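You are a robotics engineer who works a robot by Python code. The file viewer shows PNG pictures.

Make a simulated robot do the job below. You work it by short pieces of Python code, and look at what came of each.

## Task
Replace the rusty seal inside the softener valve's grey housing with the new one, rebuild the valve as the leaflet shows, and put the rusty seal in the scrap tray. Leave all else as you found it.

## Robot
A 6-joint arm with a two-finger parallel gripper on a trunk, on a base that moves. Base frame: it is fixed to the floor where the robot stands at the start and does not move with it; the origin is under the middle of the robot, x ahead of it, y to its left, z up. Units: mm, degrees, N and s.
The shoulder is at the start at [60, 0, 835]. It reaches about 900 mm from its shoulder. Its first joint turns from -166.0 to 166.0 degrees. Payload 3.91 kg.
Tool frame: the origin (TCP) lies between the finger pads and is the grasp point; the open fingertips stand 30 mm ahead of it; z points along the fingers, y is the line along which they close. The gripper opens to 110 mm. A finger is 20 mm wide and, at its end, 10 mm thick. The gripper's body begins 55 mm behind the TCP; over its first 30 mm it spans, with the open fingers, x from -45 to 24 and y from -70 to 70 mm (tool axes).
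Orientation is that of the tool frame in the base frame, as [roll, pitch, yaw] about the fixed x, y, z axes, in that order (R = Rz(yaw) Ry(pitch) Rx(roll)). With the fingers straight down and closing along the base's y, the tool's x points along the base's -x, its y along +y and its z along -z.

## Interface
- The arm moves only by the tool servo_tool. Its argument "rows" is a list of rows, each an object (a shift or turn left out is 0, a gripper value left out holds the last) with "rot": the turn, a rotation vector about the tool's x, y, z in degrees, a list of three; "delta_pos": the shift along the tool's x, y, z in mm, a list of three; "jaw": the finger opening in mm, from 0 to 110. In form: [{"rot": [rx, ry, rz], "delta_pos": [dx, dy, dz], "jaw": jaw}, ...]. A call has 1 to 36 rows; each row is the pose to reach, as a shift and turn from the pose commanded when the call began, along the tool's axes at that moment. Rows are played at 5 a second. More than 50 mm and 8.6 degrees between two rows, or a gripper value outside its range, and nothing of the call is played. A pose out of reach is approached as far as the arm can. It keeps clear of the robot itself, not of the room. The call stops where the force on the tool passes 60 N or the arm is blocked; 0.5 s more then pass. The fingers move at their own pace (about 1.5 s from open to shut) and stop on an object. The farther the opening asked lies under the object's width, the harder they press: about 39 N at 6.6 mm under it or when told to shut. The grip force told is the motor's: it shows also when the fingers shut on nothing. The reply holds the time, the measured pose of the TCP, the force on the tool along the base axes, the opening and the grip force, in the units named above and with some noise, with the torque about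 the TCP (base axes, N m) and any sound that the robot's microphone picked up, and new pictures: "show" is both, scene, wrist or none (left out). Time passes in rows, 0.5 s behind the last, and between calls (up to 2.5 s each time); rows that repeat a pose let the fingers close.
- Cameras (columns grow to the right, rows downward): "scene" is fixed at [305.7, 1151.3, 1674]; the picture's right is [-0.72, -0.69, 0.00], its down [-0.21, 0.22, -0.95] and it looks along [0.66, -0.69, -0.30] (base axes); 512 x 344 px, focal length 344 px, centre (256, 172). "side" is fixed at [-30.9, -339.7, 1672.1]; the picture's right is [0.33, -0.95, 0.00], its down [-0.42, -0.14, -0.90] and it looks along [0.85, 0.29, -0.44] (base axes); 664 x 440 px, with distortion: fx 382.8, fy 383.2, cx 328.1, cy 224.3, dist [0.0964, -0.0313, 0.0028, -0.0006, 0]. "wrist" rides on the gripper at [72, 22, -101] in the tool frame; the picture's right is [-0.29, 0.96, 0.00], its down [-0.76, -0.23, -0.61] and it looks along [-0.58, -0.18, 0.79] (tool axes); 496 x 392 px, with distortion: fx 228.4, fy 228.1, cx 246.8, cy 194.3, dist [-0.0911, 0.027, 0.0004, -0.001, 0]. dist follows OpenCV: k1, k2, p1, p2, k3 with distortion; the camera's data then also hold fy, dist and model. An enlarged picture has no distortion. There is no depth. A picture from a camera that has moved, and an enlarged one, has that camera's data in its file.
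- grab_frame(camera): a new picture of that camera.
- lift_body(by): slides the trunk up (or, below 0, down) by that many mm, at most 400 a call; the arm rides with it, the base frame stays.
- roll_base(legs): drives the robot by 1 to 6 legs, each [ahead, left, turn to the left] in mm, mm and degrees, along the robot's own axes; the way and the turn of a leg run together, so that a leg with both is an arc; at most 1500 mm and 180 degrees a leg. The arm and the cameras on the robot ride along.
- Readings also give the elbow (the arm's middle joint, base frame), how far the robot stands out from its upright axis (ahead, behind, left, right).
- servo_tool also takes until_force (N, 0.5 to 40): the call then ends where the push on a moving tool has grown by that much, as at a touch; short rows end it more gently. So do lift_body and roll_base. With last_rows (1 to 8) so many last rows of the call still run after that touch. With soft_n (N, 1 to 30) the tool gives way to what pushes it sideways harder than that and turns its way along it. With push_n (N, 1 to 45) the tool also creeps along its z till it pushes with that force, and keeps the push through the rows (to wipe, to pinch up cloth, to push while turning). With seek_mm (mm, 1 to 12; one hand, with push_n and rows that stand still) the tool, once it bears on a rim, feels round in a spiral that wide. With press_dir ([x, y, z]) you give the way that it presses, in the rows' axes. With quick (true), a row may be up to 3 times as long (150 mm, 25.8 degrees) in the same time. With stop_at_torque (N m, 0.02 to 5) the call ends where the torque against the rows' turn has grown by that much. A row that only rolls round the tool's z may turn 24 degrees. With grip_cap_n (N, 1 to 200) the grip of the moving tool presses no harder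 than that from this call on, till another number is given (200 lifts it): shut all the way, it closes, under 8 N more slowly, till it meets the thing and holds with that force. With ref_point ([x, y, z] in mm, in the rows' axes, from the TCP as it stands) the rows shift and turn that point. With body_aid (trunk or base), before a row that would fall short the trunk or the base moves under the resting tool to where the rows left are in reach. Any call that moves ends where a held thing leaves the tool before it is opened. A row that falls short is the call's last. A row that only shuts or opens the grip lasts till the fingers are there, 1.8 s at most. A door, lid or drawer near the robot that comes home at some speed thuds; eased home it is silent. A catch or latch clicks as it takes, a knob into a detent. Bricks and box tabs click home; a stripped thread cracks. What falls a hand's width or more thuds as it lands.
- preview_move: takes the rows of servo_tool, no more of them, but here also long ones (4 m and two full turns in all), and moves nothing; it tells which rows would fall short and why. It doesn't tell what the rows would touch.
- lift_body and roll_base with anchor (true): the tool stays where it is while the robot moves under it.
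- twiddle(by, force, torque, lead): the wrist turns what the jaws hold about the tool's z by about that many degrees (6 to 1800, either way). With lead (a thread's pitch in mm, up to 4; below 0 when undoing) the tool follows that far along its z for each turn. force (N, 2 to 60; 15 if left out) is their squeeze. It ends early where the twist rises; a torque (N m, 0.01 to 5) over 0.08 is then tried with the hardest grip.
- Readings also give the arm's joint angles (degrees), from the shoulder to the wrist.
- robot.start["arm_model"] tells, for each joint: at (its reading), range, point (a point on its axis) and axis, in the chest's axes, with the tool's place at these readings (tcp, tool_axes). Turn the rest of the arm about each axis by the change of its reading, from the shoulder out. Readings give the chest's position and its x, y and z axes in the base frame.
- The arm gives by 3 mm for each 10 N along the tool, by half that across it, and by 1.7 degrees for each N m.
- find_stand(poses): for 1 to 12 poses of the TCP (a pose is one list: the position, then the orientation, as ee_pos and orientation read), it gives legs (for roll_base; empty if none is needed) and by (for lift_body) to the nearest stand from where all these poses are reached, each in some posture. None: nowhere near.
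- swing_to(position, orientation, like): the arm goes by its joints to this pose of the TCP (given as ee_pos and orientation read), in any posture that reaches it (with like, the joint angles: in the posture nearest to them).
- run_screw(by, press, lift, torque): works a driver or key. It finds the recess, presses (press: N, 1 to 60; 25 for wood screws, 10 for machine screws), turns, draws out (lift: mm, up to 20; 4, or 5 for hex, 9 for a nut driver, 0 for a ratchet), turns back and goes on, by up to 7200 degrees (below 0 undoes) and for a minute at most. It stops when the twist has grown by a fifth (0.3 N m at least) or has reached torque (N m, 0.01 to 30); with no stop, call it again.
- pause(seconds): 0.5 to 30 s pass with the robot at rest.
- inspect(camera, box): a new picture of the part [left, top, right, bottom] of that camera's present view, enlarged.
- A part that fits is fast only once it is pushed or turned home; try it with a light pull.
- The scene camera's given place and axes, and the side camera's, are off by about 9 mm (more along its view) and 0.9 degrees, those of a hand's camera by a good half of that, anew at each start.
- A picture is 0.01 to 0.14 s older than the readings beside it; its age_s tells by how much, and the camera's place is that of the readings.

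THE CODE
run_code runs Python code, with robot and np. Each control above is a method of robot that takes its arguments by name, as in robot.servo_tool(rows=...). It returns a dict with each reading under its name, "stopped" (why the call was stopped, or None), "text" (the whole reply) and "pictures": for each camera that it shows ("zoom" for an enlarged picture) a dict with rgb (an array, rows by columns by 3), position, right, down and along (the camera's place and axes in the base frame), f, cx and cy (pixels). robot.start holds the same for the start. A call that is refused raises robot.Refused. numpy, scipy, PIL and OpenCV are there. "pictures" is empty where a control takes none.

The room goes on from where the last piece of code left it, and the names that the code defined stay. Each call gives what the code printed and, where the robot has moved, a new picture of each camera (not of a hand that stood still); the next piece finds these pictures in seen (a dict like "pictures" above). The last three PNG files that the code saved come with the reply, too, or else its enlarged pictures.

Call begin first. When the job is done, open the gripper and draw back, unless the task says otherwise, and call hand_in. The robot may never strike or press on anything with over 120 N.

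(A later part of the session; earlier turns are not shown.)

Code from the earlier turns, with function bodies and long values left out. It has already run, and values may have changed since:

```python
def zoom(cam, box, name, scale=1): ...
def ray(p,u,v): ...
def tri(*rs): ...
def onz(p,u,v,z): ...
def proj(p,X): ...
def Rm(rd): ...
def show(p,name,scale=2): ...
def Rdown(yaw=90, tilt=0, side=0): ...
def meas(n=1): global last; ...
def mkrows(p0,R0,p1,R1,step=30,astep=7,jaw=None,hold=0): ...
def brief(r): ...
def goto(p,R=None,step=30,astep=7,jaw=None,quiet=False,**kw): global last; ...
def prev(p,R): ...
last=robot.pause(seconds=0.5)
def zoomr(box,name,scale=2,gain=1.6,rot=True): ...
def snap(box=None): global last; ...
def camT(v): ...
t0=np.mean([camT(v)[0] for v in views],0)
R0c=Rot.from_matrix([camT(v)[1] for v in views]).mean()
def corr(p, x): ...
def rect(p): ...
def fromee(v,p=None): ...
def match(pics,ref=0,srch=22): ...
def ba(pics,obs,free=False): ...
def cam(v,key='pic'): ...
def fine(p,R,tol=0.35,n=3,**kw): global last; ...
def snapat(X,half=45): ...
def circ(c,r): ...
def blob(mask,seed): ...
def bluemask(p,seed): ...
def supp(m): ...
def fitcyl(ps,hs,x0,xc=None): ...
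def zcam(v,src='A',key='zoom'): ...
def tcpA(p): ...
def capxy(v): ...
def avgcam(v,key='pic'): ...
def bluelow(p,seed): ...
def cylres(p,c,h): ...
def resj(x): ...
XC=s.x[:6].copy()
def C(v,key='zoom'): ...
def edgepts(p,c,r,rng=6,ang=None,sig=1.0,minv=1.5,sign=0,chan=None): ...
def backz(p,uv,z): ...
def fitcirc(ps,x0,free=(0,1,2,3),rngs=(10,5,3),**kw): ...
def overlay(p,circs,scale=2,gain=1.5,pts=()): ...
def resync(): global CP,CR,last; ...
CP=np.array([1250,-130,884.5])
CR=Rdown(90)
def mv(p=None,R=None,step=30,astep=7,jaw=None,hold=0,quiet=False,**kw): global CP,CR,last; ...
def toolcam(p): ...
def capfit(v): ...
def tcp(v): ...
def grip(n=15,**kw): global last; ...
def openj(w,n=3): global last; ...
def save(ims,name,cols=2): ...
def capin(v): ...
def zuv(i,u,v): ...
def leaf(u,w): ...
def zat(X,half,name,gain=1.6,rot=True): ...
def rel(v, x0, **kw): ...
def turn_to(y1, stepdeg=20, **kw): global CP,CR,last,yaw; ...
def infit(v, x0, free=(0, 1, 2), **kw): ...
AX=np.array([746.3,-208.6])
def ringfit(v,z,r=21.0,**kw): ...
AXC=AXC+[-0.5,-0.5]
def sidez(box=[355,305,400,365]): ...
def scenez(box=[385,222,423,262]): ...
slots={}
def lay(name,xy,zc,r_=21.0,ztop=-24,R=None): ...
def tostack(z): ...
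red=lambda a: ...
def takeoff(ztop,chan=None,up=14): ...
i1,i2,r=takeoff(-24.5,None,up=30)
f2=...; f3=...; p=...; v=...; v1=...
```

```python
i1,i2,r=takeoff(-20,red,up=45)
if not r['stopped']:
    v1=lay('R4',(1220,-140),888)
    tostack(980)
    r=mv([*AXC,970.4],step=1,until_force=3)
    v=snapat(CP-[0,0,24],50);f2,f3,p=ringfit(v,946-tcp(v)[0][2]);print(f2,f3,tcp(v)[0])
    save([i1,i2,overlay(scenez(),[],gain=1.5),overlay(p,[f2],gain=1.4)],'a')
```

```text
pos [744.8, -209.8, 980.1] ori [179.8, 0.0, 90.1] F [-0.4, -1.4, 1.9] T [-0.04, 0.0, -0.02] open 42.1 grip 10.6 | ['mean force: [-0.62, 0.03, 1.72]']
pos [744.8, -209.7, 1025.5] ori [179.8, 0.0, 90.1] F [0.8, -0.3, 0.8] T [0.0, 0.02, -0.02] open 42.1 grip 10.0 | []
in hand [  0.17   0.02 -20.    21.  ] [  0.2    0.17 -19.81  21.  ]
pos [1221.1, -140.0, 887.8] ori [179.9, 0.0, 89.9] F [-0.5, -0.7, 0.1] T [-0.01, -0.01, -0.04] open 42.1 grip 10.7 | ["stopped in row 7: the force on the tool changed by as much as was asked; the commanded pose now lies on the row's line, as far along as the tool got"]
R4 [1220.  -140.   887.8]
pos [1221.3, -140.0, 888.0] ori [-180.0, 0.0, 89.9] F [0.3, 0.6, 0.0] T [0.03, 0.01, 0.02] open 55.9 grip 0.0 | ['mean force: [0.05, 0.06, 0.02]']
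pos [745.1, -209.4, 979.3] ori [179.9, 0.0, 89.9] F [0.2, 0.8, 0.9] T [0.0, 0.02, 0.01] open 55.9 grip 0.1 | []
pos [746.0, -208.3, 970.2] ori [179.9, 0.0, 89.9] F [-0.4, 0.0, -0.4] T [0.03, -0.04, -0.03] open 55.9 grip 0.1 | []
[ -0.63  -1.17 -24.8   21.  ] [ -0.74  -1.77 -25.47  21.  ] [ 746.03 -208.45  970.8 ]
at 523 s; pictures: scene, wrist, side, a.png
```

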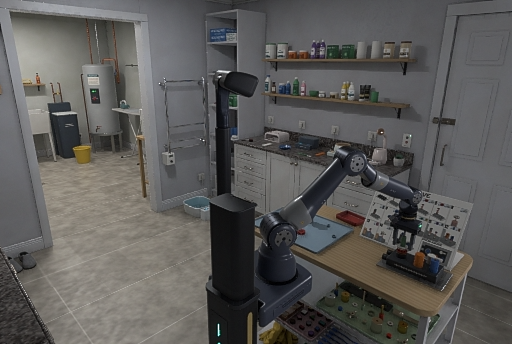

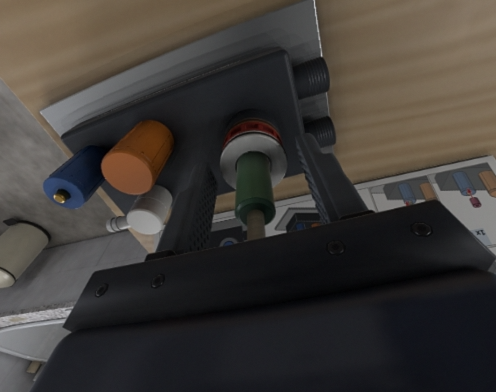

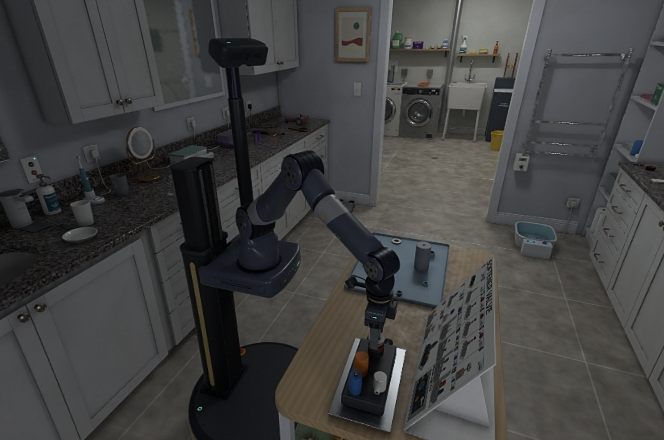

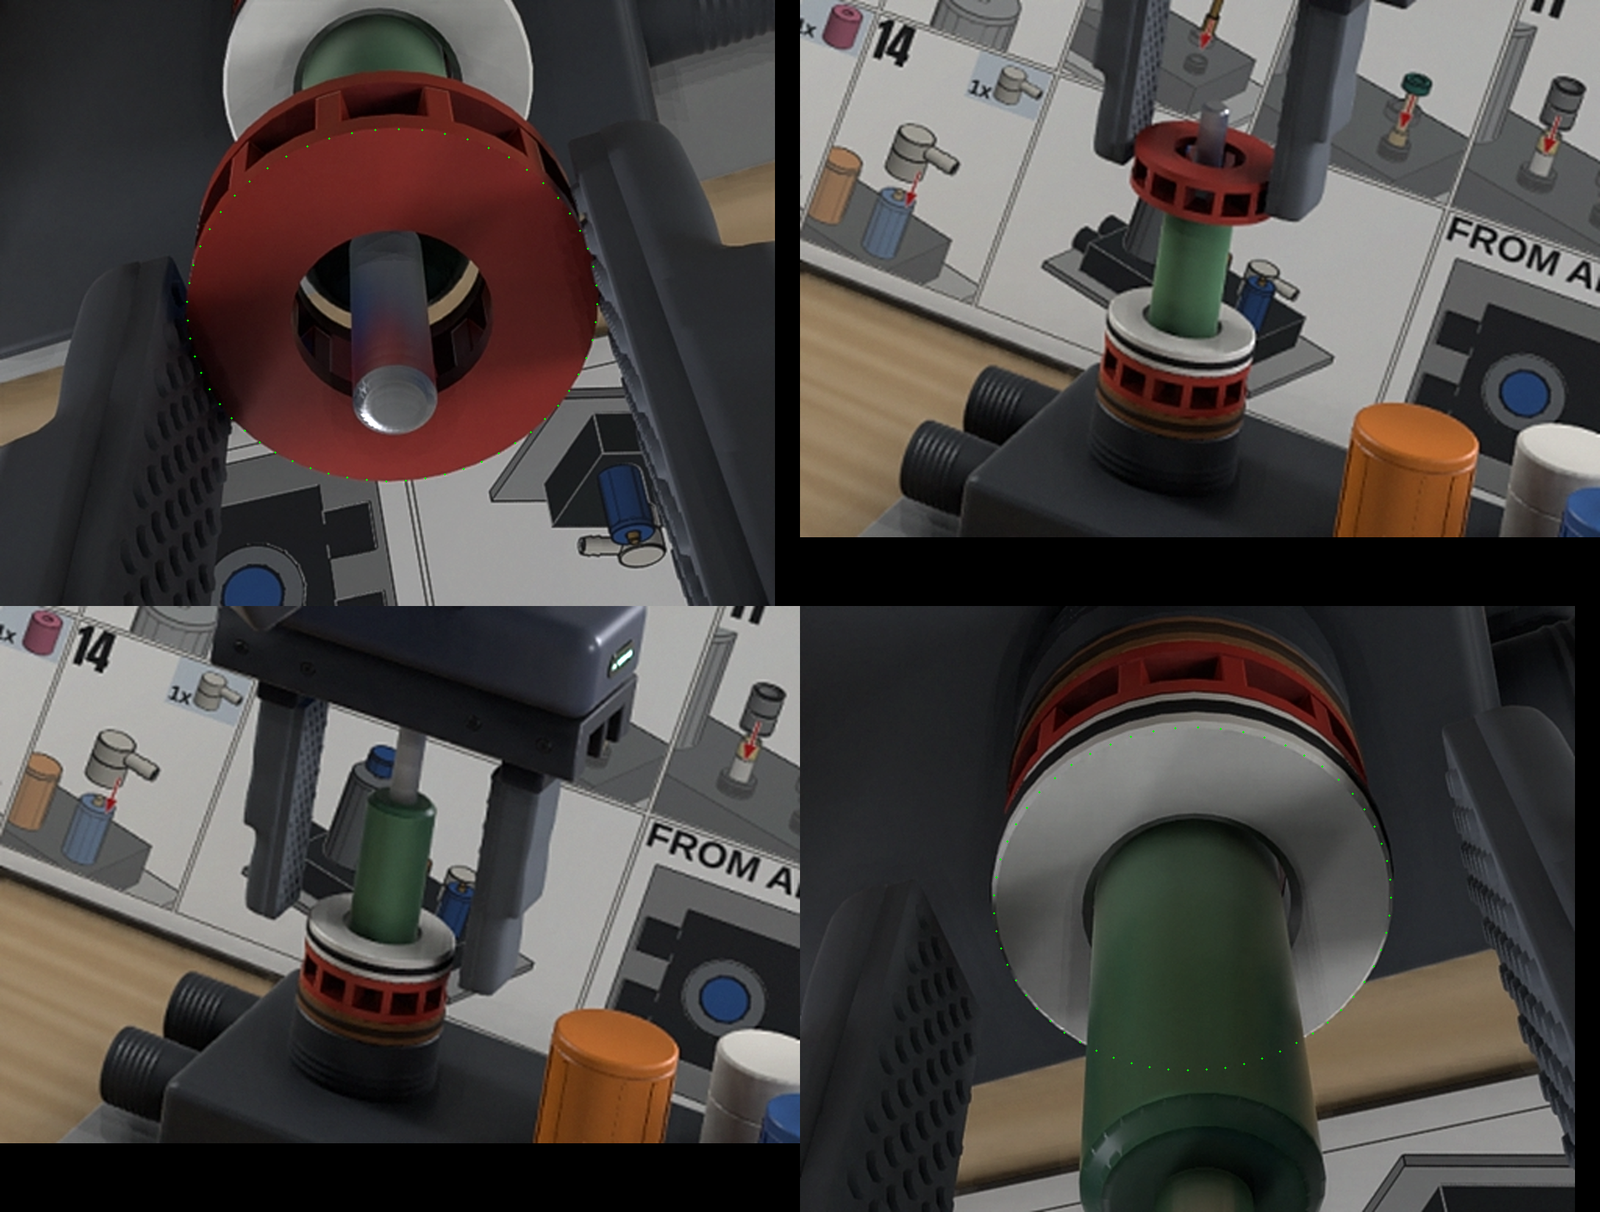

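```python
mv(CP+[-0.7,-0.9,0],quiet=True)
i1,i2,r=takeoff(-24.8,None,up=50)
if not r['stopped']:
    v1=lay('R5',(1130,-75),886)
    save([i1,i2,overlay(C(v1),[],gain=1.1)],'a')
    mv([950,-150,1070],quiet=True)
    for yw,tl in ((180,-30),(180,-35),(150,-32)):
        R=Rdown(yw,tl);g=R.apply([-5,0,24])
        print(yw,tl,g)
        for P in ([746,-208.6,921],[746,-208.6,1040],[1130,-140,858]):
            print(P,end=' ');print(robot.preview_move(rows=mkrows(CP,CR,np.array(P)-g,R))['text'])
```

```text
pos [745.2, -208.5, 970.8] ori [-179.8, -0.1, 89.9] F [0.4, -0.5, 2.5] T [-0.02, -0.02, -0.02] open 41.6 grip 10.5 | ['mean force: [0.12, -0.43, 2.07]']
pos [745.7, -208.5, 1019.8] ori [-179.8, -0.1, 89.9] F [-0.5, 0.8, 0.2] T [0.02, -0.01, 0.02] open 41.6 grip 10.3 | []
in hand [ -0.14   0.37 -24.8   21.  ] [ -0.2   -0.97 -26.56  21.  ]
pos [1129.9, -74.4, 886.0] ori [179.9, 0.0, 90.0] F [0.0, -0.4, -0.2] T [0.03, -0.01, -0.02] open 41.6 grip 10.3 | ["stopped in row 8: the force on the tool changed by as much as was asked; the commanded pose now lies on the row's line, as far along as the tool got"]
R5 [1130.  -75.  886.]
pos [1129.9, -74.3, 885.5] ori [179.9, 0.0, 89.9] F [-0.1, 0.5, -0.3] T [-0.03, 0.03, 0.01] open 55.9 grip 0.0 | ['mean force: [0.07, 0.09, -0.21]']
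180 -30 [ -7.67   0.   -23.28]
[746, -208.6, 921] every row is in reach
[746, -208.6, 1040] every row is in reach
[1130, -140, 858] every row is in reach
180 -35 [ -9.67   0.   -22.53]
[746, -208.6, 921] every row is in reach
[746, -208.6, 1040] every row is in reach
[1130, -140, 858] every row is in reach
150 -32 [ -7.34   4.24 -23.  ]
[746, -208.6, 921] every row is in reach
[746, -208.6, 1040] every row is in reach
[1130, -140, 858] every row is in reach
at 552 s; pictures: scene, wrist, side, a.png
```

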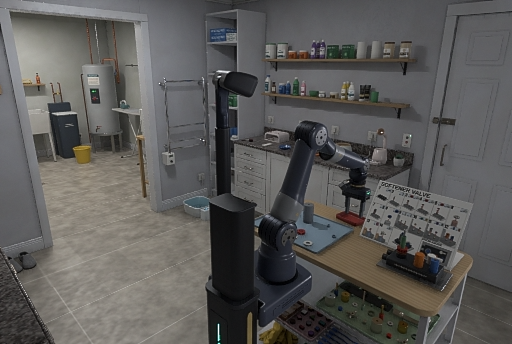

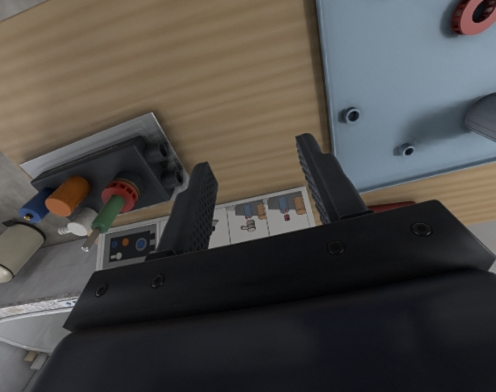

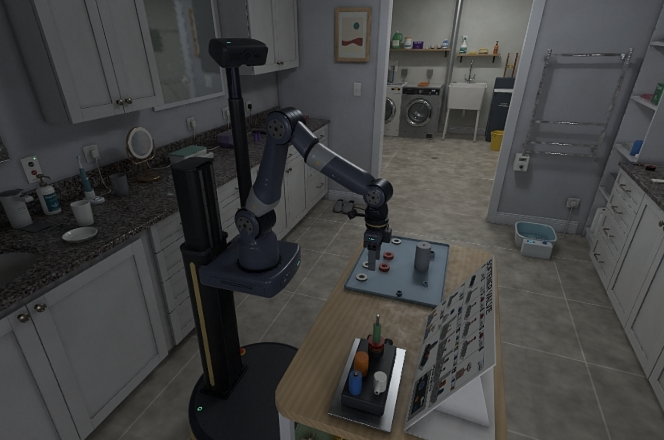

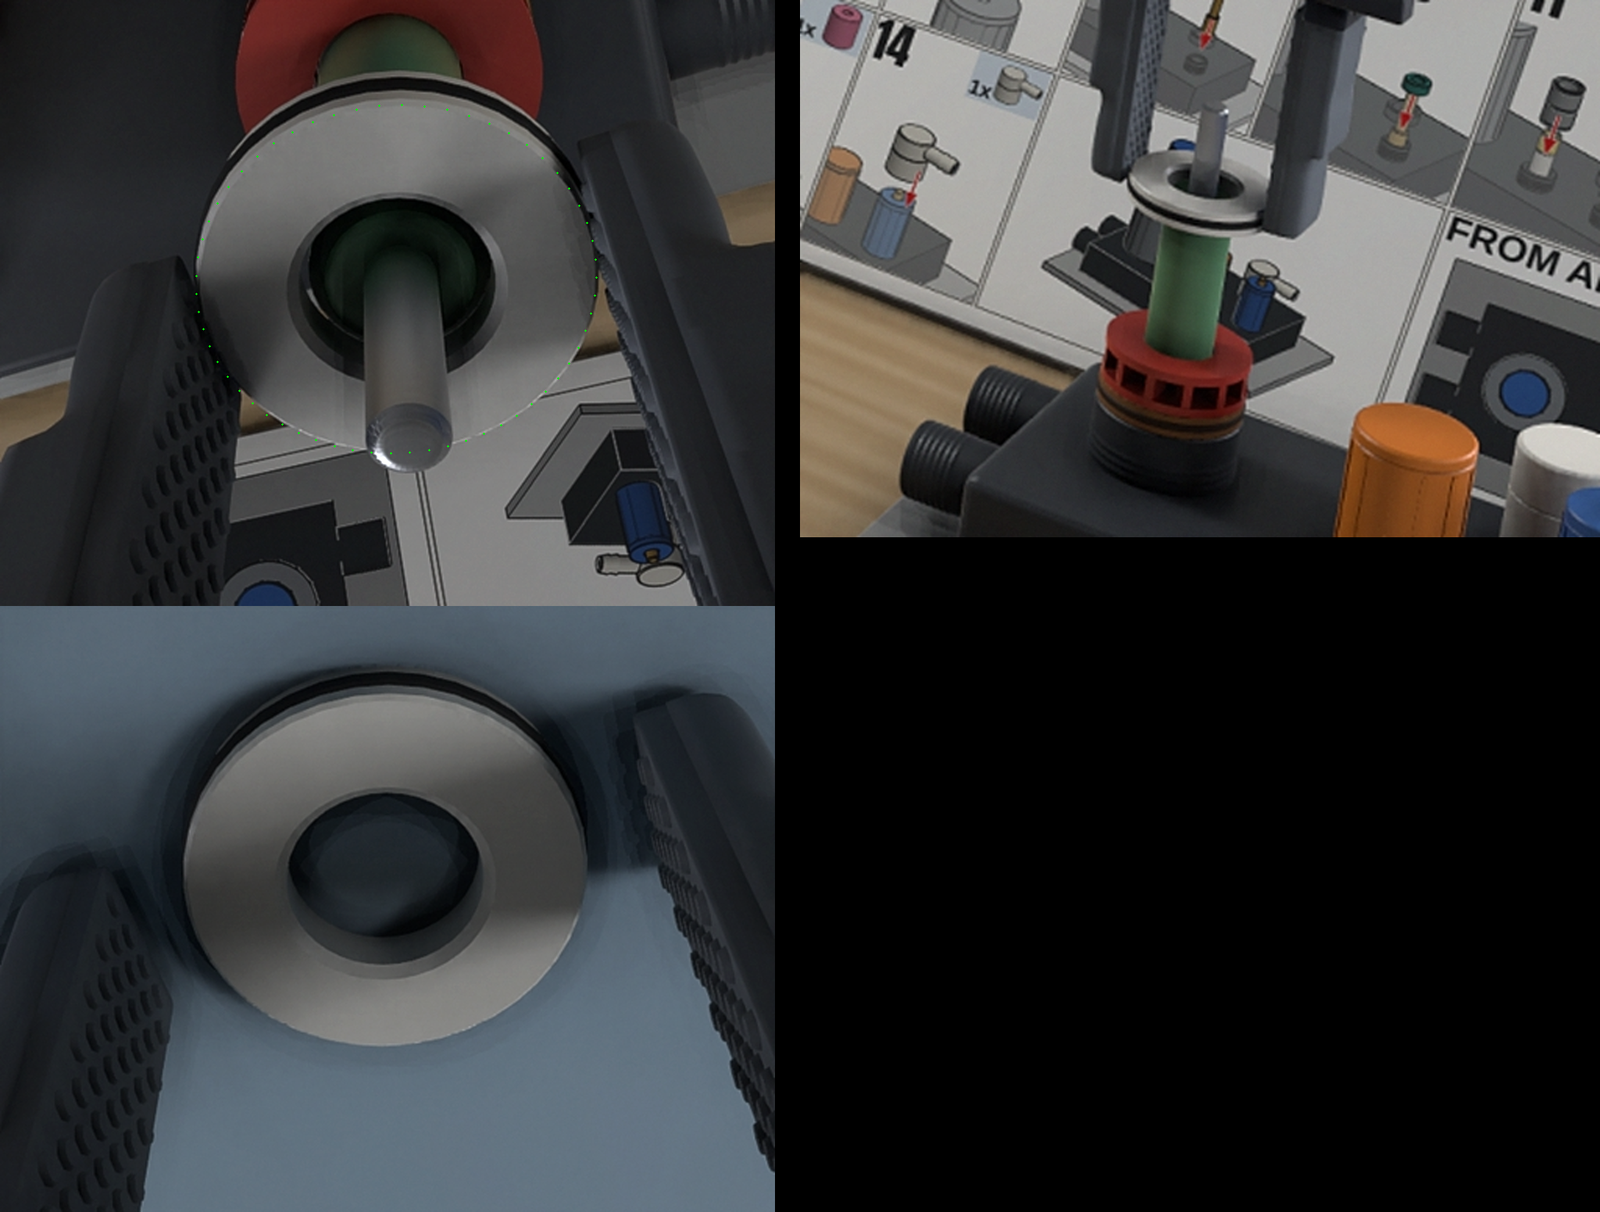

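```python
RT90=Rdown(90,-30);RT180=Rdown(180,-30)
mv([1130,-150,1000],RT90,quiet=True,jaw=46);mv([1130,-150,895],step=15,until_force=4,quiet=True)
r=mv([1130,-150,878],step=1,until_force=2.5);print(CP)
v=snap([180,110,340,236]);print(tcp(v)[0])
mv(CP+[0,0,100],step=20,quiet=True);mv([950,-170,1080],quiet=True)
mv([753.5,-208.6,1075],RT180,jaw=56)
v=snapat([*AX,940],50);st_v=v
f_=fitcirc([C(v)],[*AX,938.3,21],free=(0,1),rngs=(20,8,3),sign=-1,chan=red);print(f_,tcp(v)[0])
save([overlay(C(v),[f_[0]])],'a')
```

```text
pos [1129.4, -149.5, 885.1] ori [179.7, -30.1, 90.2] F [0.1, -0.3, 0.0] T [0.02, 0.04, -0.04] open 46.4 grip 0.0 | ["stopped in row 12: the force on the tool changed by as much as was asked; the commanded pose now lies on the row's line, as far along as the tool got"]
[1130.  -150.   885.1]
[1129.74 -150.02  886.16]
pos [752.3, -207.7, 1074.9] ori [-179.7, -30.2, 180.0] F [0.4, 0.1, -0.1] T [0.01, -0.02, 0.0] open 56.6 grip 0.0 | []
(array([ 746.34, -208.69,  938.3 ,   21.  ]), 0.23753458664022276, 180) [ 753.11 -208.09 1075.69]
at 571 s; pictures: scene, wrist, side, a.png
```

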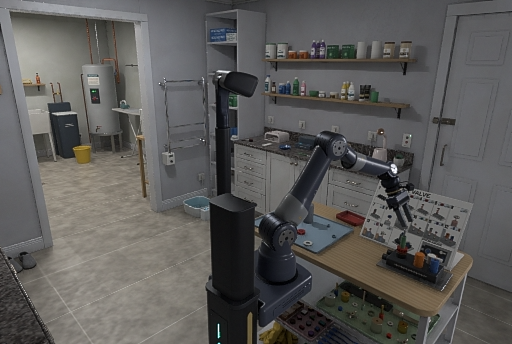

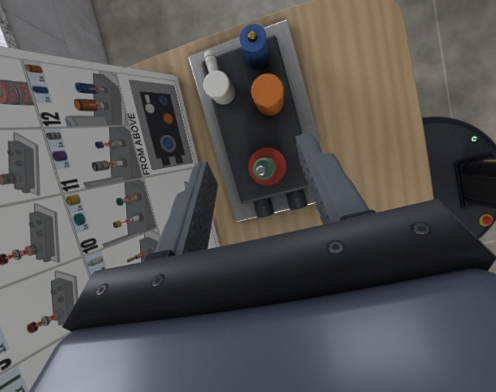

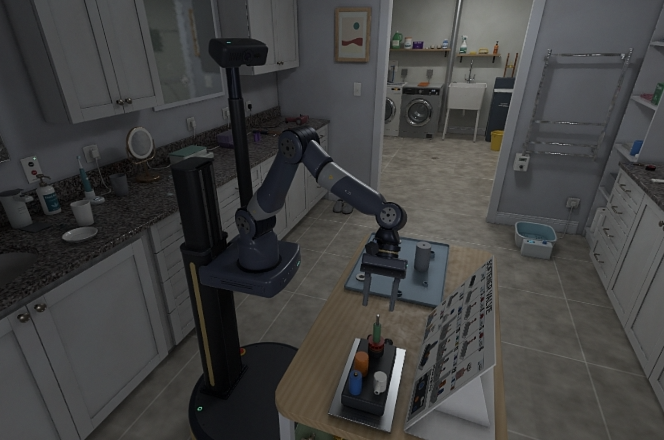

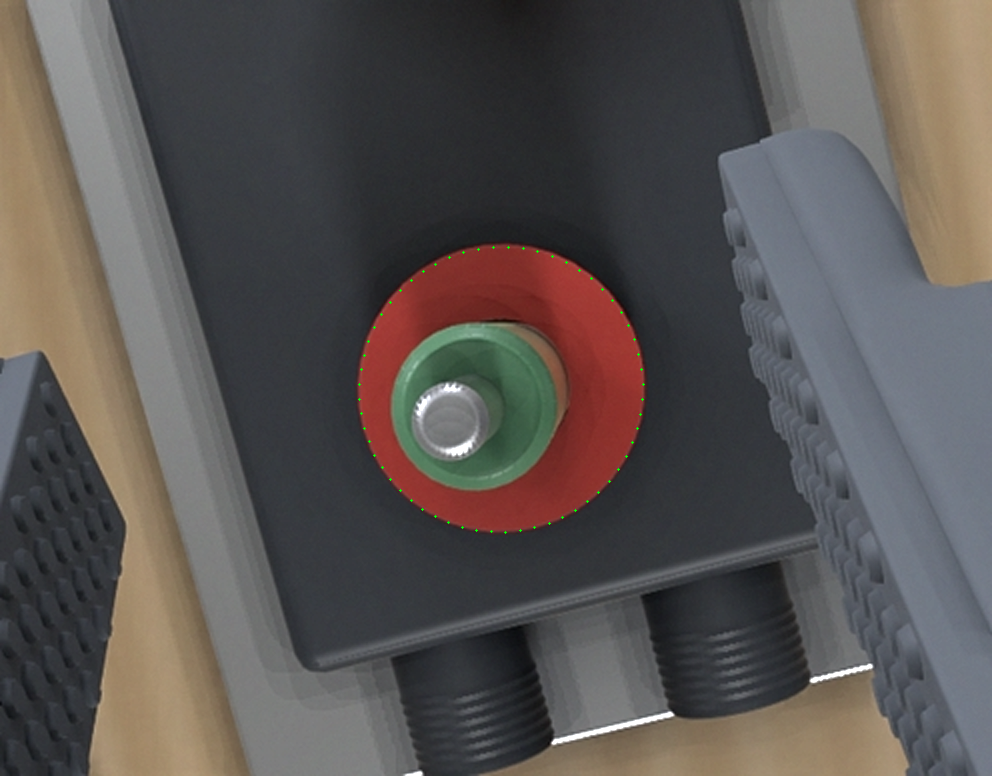

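```python
def relfit(v,R,x0,free=(0,1),**kw):
    # level circle relative to the TCP, world directions, for hand orientation R
    p=dict(v['zoom']);p['position']=R.apply(t0);p['right'],p['down'],p['along']=(R*R0c).as_matrix().T
    p=corr(p,XC);return fitcirc([p],x0,free=free,**kw),p
TC=np.array([754.0,-208.8])
mv([*TC,1000],step=5,until_force=3);
if not last['stopped']: mv([*TC,958.8],step=3,until_force=3)
v=snapat([*AX,938],50)
f_,p=relfit(v,RT180,[-8,0,938.3-tcp(v)[0][2],21],rngs=(20,8,3),sign=-1,chan=red);print(f_,tcp(v)[0])
save([overlay(p,[f_[0]]),overlay(scenez([375,205,425,262]),[],gain=1.6),overlay(sidez([345,290,410,365]),[])],'a')
```

```text
pos [754.1, -209.3, 999.2] ori [-179.8, -30.2, 180.0] F [-0.3, -0.3, -0.2] T [-0.03, 0.02, 0.01] open 56.6 grip 0.1 | []
pos [755.2, -210.1, 958.9] ori [-179.8, -30.2, -179.9] F [0.1, -0.8, -0.3] T [-0.01, -0.02, -0.02] open 56.6 grip 0.1 | []
(array([ -9.52,   1.46, -21.13,  21.  ]), 0.14823969367612477, 137) [ 755.71 -210.09  959.43]
at 578 s; pictures: scene, wrist, side, a.png
```

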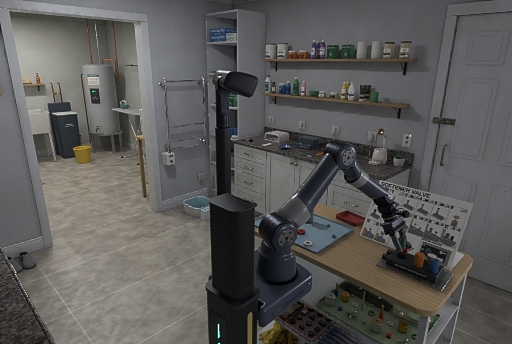

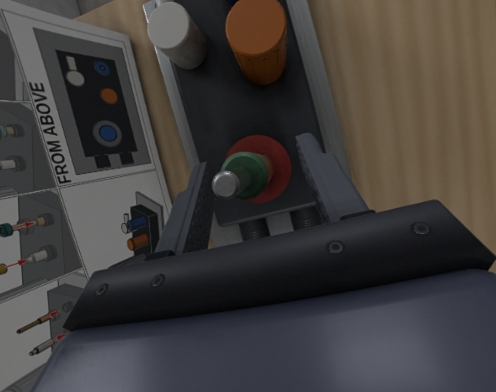

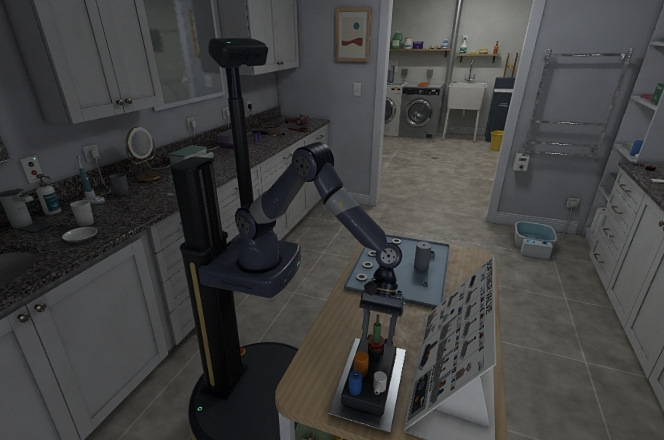

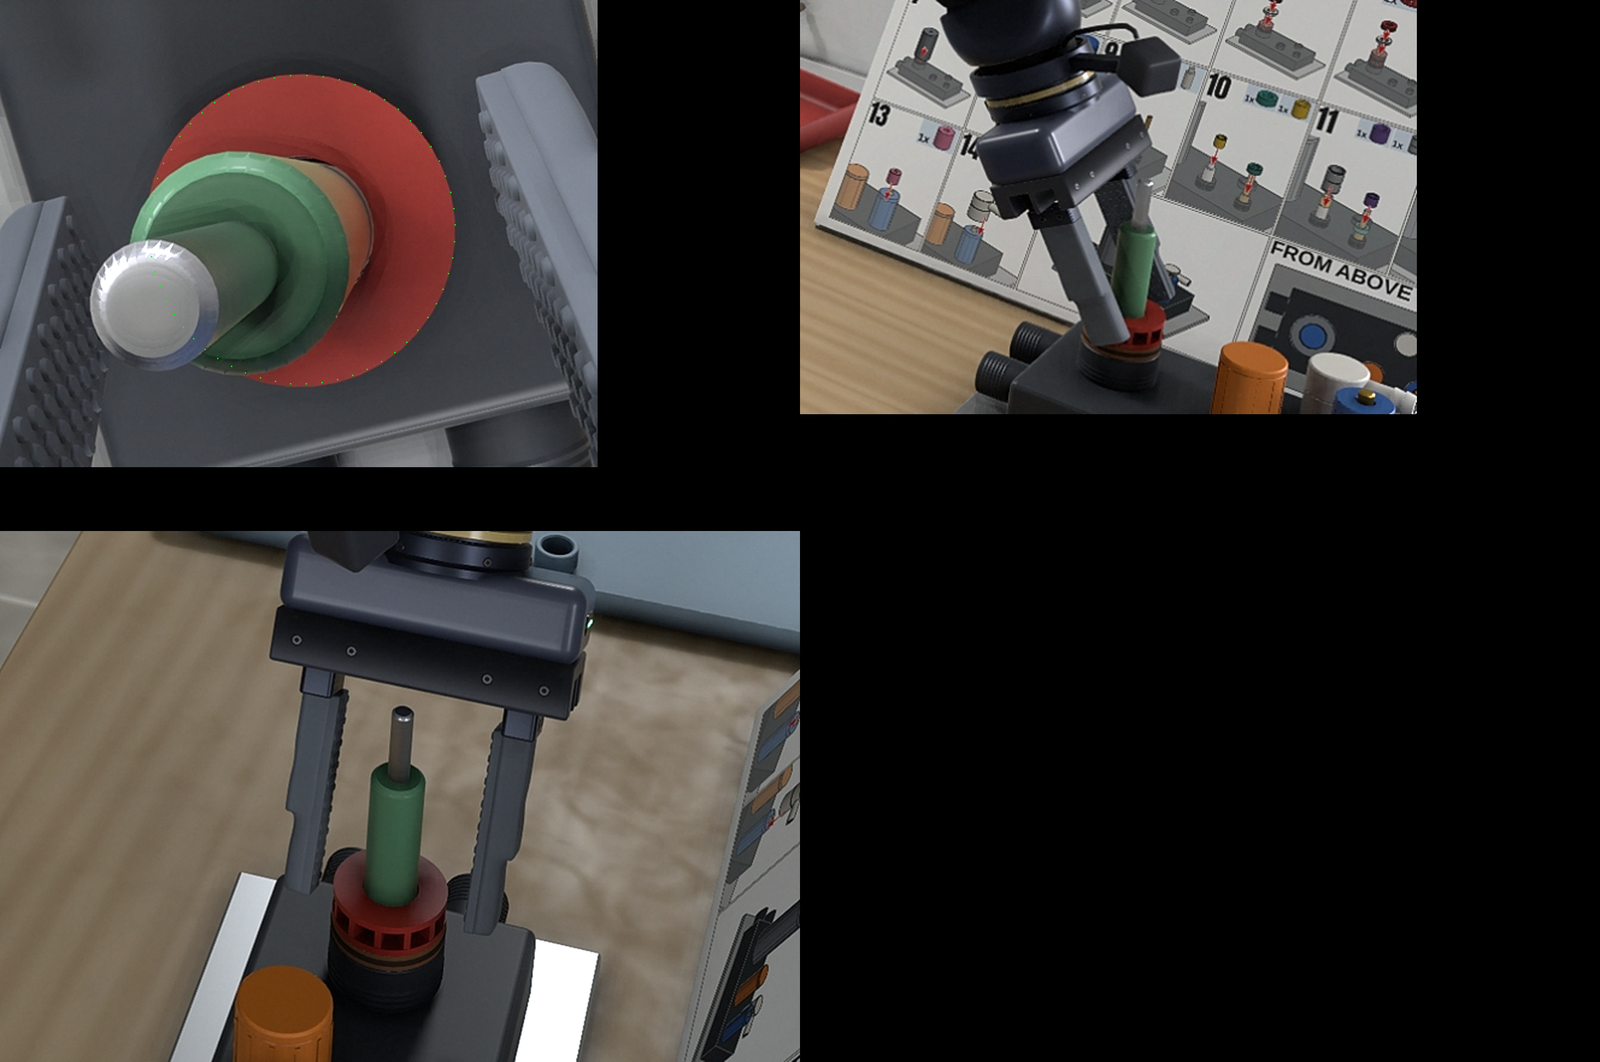

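```python
TC=TC+[-1.0,1.3]
mv([*TC,958.5],jaw=47,hold=2,quiet=True);grip(14)
v=snapat([*AX,938],50);f_,p=relfit(v,RT180,[-8,0,-20.5,21],free=(0,1,2),rngs=(20,8,3),sign=-1,chan=red);print(f_,tcp(v)[0])
r=mv(CP+[0,0,10],step=1.5,until_force=4)
s1=sidez([345,290,410,365])
r=mv(CP+[0,0,15],step=2,until_force=4)
v=snapat(CP+[-8,0,-20],50);f_,p=relfit(v,RT180,f_[0],free=(0,1,2),rngs=(20,8,3),sign=-1,chan=red);print(f_,tcp(v)[0])
save([overlay(p,[f_[0]]),overlay(scenez(),[],gain=1.6),overlay(s1,[]),overlay(sidez([345,290,410,365]),[])],'a')
```

```text
pos [753.2, -207.7, 957.9] ori [180.0, -29.8, 179.9] F [0.6, -0.5, 0.5] T [-0.01, 0.0, 0.0] open 41.8 grip 11.2 | ['mean force: [0.12, -0.08, 0.02]']
(array([ -8.19,   0.24, -19.06,  21.  ]), 0.036767535723392086, 138) [ 753.17 -207.99  958.11]
pos [753.1, -207.0, 967.2] ori [180.0, -29.9, 179.9] F [0.0, 0.4, -0.2] T [-0.02, 0.01, -0.01] open 41.8 grip 10.9 | []
pos [752.7, -207.0, 982.9] ori [-179.9, -29.8, 179.9] F [0.4, 0.1, -0.7] T [0.01, 0.0, 0.0] open 41.8 grip 11.1 | []
(array([ -8.18,   0.25, -19.19,  21.  ]), 0.03946033349864564, 180) [ 753.07 -207.55  983.12]
at 586 s; pictures: scene, wrist, side, a.png
```

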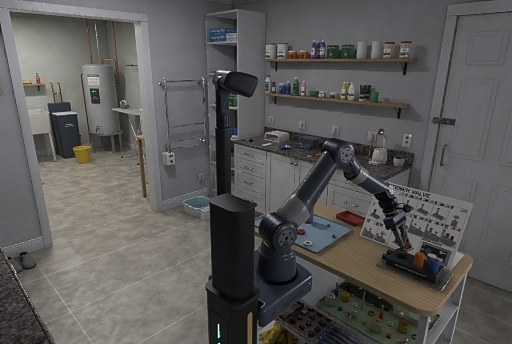

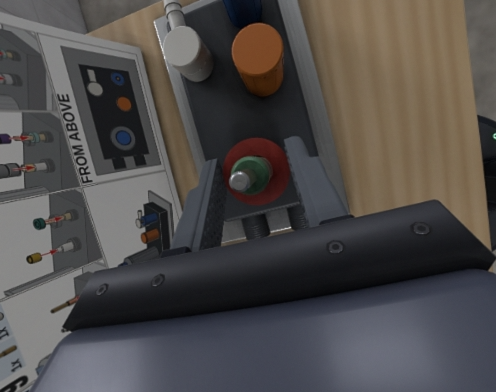

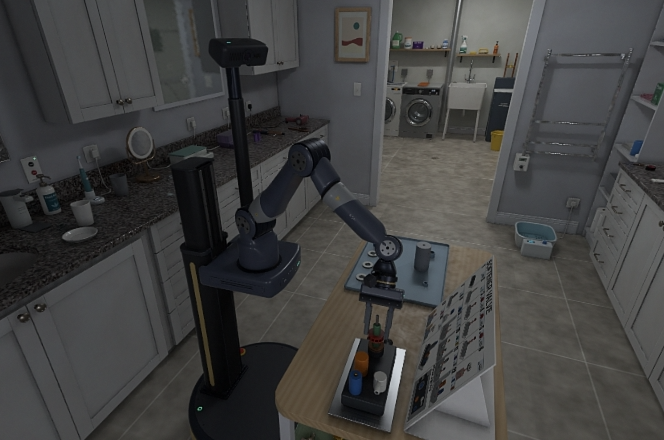

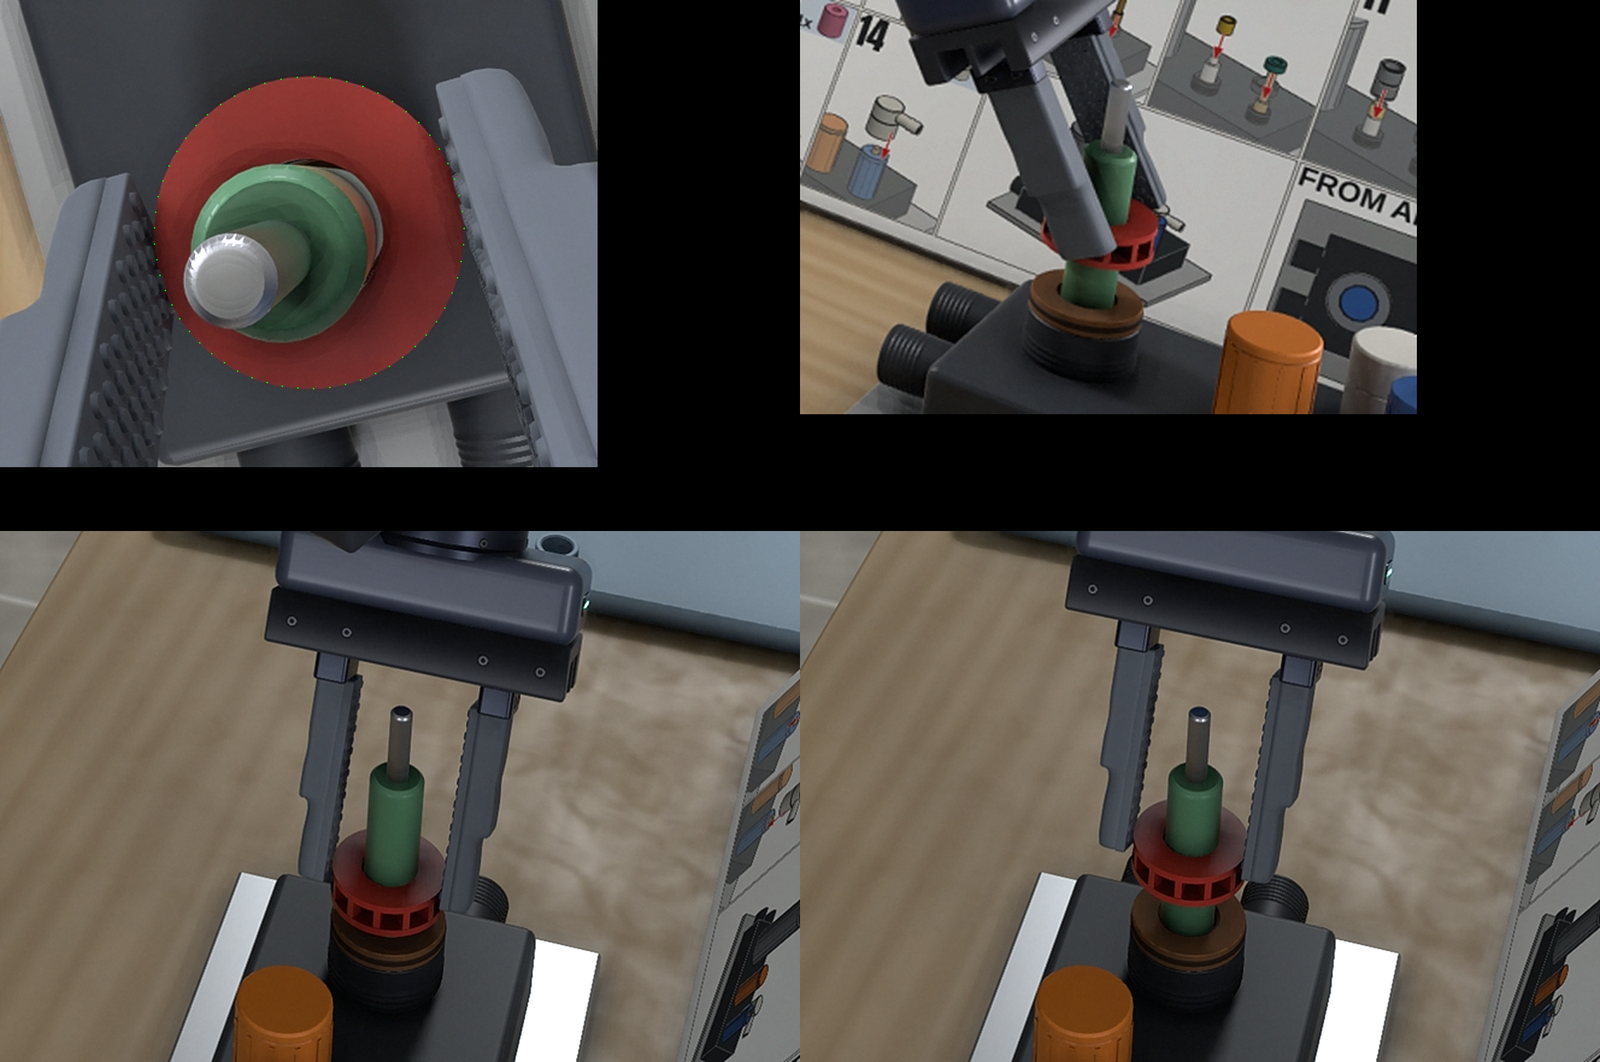

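```python
def layT(name,xy,zc):
    mv([*CP[:2],1070],step=4,until_force=4,quiet=True)
    if last['stopped']:return
    mv([950,-160,1070],RT90,quiet=True);mv([*xy,1000],quiet=True);mv([*xy,zc+7],step=20,quiet=True)
    r=mv([*xy,zc-5],step=1.2,until_force=2.5)
    slots[name]=CP.copy();print(name,CP)
    if not r['stopped']:print('no touch');return
    openj(54);v=snapat(CP+[0,8,-22],50);mv(CP+[0,0,110],step=15,quiet=True);return v
def tostackT(z):
    mv([950,-160,1070],quiet=True);mv([*TC,1070],RT180,quiet=True,jaw=56)
    return mv([*TC,z],step=5,until_force=3)
v1=layT('R6',(1130,-150),888)
tostackT(956)
mv([*TC,950],step=1,until_force=3)
v=snapat([*AX,924],50)
f_,p=relfit(v,RT180,[-8,0,924.5-tcp(v)[0][2],21],free=(0,1),rngs=(20,8,3),sign=-1,chan=red);print(f_,tcp(v)[0])
print(relfit(v,RT180,f_[0],free=(0,1,2),rngs=(4,3),sign=-1,chan=red)[0])
save([overlay(C(v1),[]),overlay(p,[f_[0]]),overlay(scenez([388,235,416,260]),[],gain=1.8),overlay(sidez([358,330,395,362]),[],gain=1.8)],'a')
```

```text
pos [1131.2, -151.2, 887.8] ori [-179.9, -29.7, 90.1] F [0.4, 0.1, -0.6] T [-0.02, -0.01, 0.01] open 41.8 grip 11.6 | ["stopped in row 8: the force on the tool changed by as much as was asked; the commanded pose now lies on the row's line, as far along as the tool got"]
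R6 [1130.  -150.   887.8]
pos [1131.5, -150.4, 889.0] ori [-179.9, -29.8, 90.2] F [-0.8, -0.2, 0.4] T [-0.01, 0.01, 0.0] open 53.9 grip 0.0 | ['mean force: [0.28, 0.27, -0.26]']
pos [752.6, -207.6, 956.1] ori [-179.9, -29.9, 180.0] F [0.7, 0.8, -0.2] T [0.02, 0.0, 0.0] open 55.9 grip 0.1 | []
pos [753.6, -209.5, 950.0] ori [-179.9, -29.9, 180.0] F [-1.0, 0.1, -0.3] T [0.0, -0.03, -0.02] open 55.9 grip 0.0 | []
(array([ -7.64,  -0.19, -25.83,  21.  ]), 0.08758599028421443, 124) [ 753.85 -208.82  950.33]
(array([ -7.64,  -0.24, -24.51,  21.  ]), 0.034890033658873776, 124)
at 617 s; pictures: scene, wrist, side, a.png
```

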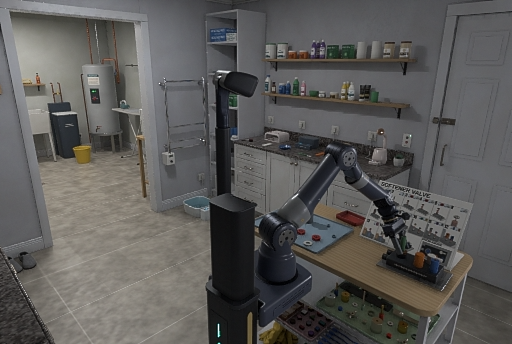

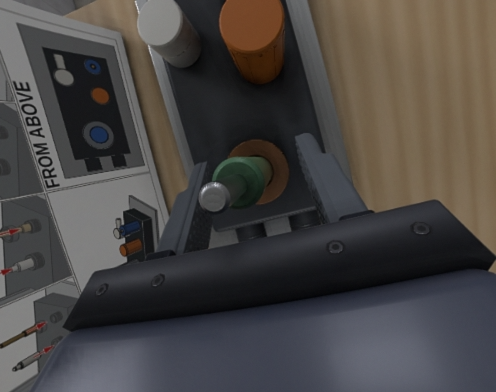

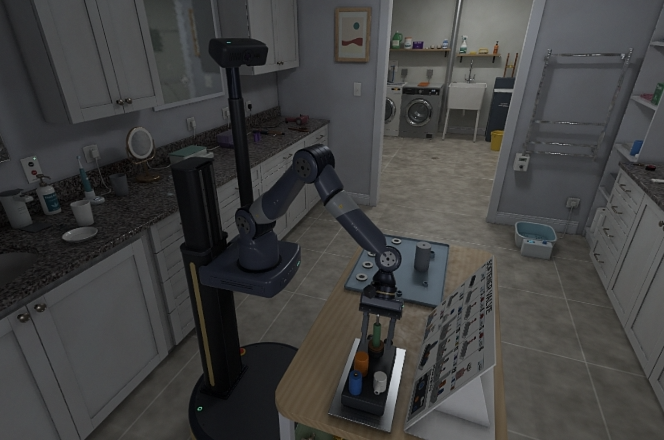

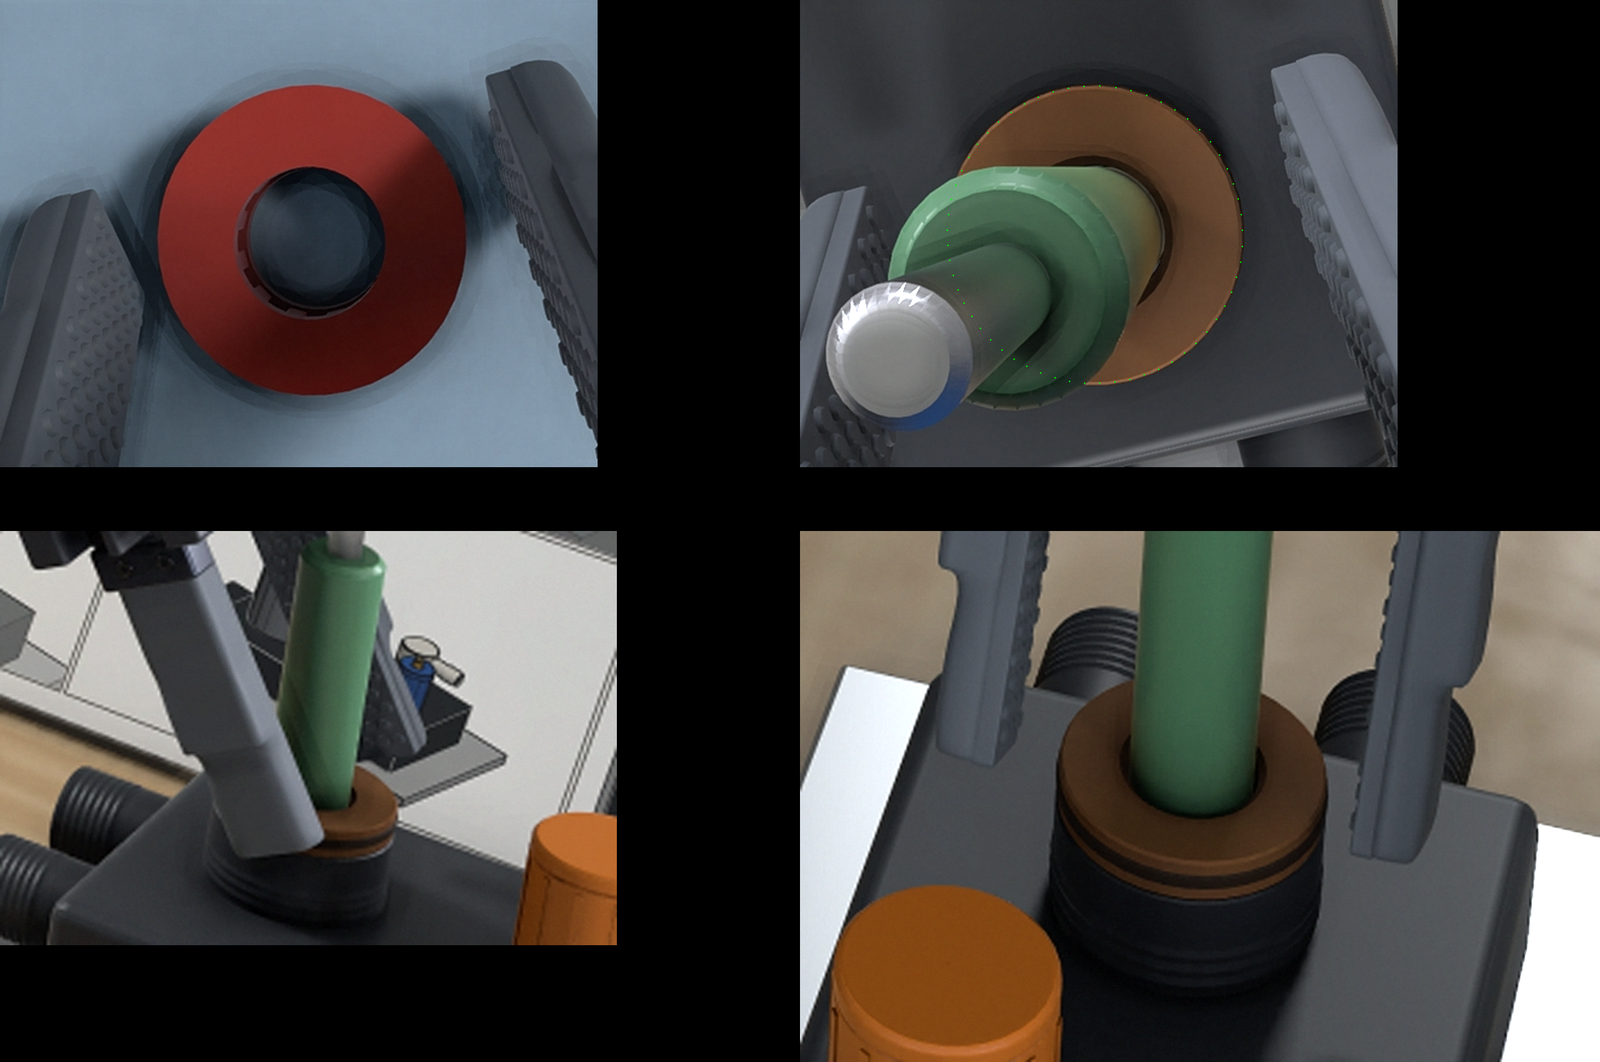

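```python
mv(jaw=47,hold=2,quiet=True);grip(14)
v=snapat([*AX,924],50);f_,p=relfit(v,RT180,[-8,0,-24.5,21],free=(0,1,2),rngs=(12,6,3),sign=-1,chan=red);print(f_,tcp(v)[0]);G7=CP.copy()
r=mv(CP+[0,0,6],step=1,until_force=4)
s1=sidez([345,290,410,365])
if not r['stopped']: r=mv(CP+[0,0,20],step=2,until_force=4)
v=snapat(CP+[-8,0,-24],50);f_,p=relfit(v,RT180,f_[0],free=(0,1,2),rngs=(12,6,3),sign=-1,chan=red);print(f_,tcp(v)[0])
save([overlay(p,[f_[0]]),overlay(scenez(),[],gain=1.6),overlay(s1,[]),overlay(sidez([345,290,410,365]),[])],'a')
```

```text
pos [753.7, -209.6, 950.1] ori [-179.8, -30.1, 179.9] F [-0.6, 0.1, 1.6] T [0.01, 0.0, -0.03] open 42.2 grip 11.5 | ['mean force: [-0.07, -0.17, 0.95]']
(array([ -8.28,   0.3 , -24.5 ,  21.  ]), 0.038400945879795145, 124) [ 754.14 -209.01  950.44]
pos [754.0, -208.4, 954.7] ori [-179.8, -30.0, 179.9] F [0.7, -0.2, -0.5] T [0.03, 0.02, 0.01] open 42.2 grip 11.9 | []
pos [753.3, -206.8, 977.4] ori [-179.8, -30.0, 179.9] F [0.4, 0.2, -0.2] T [-0.02, 0.03, 0.0] open 42.2 grip 11.4 | []
(array([ -8.26,   0.33, -24.63,  21.  ]), 0.03754001918753147, 160) [ 754.1  -207.14  976.98]
at 625 s; pictures: scene, wrist, side, a.png
```

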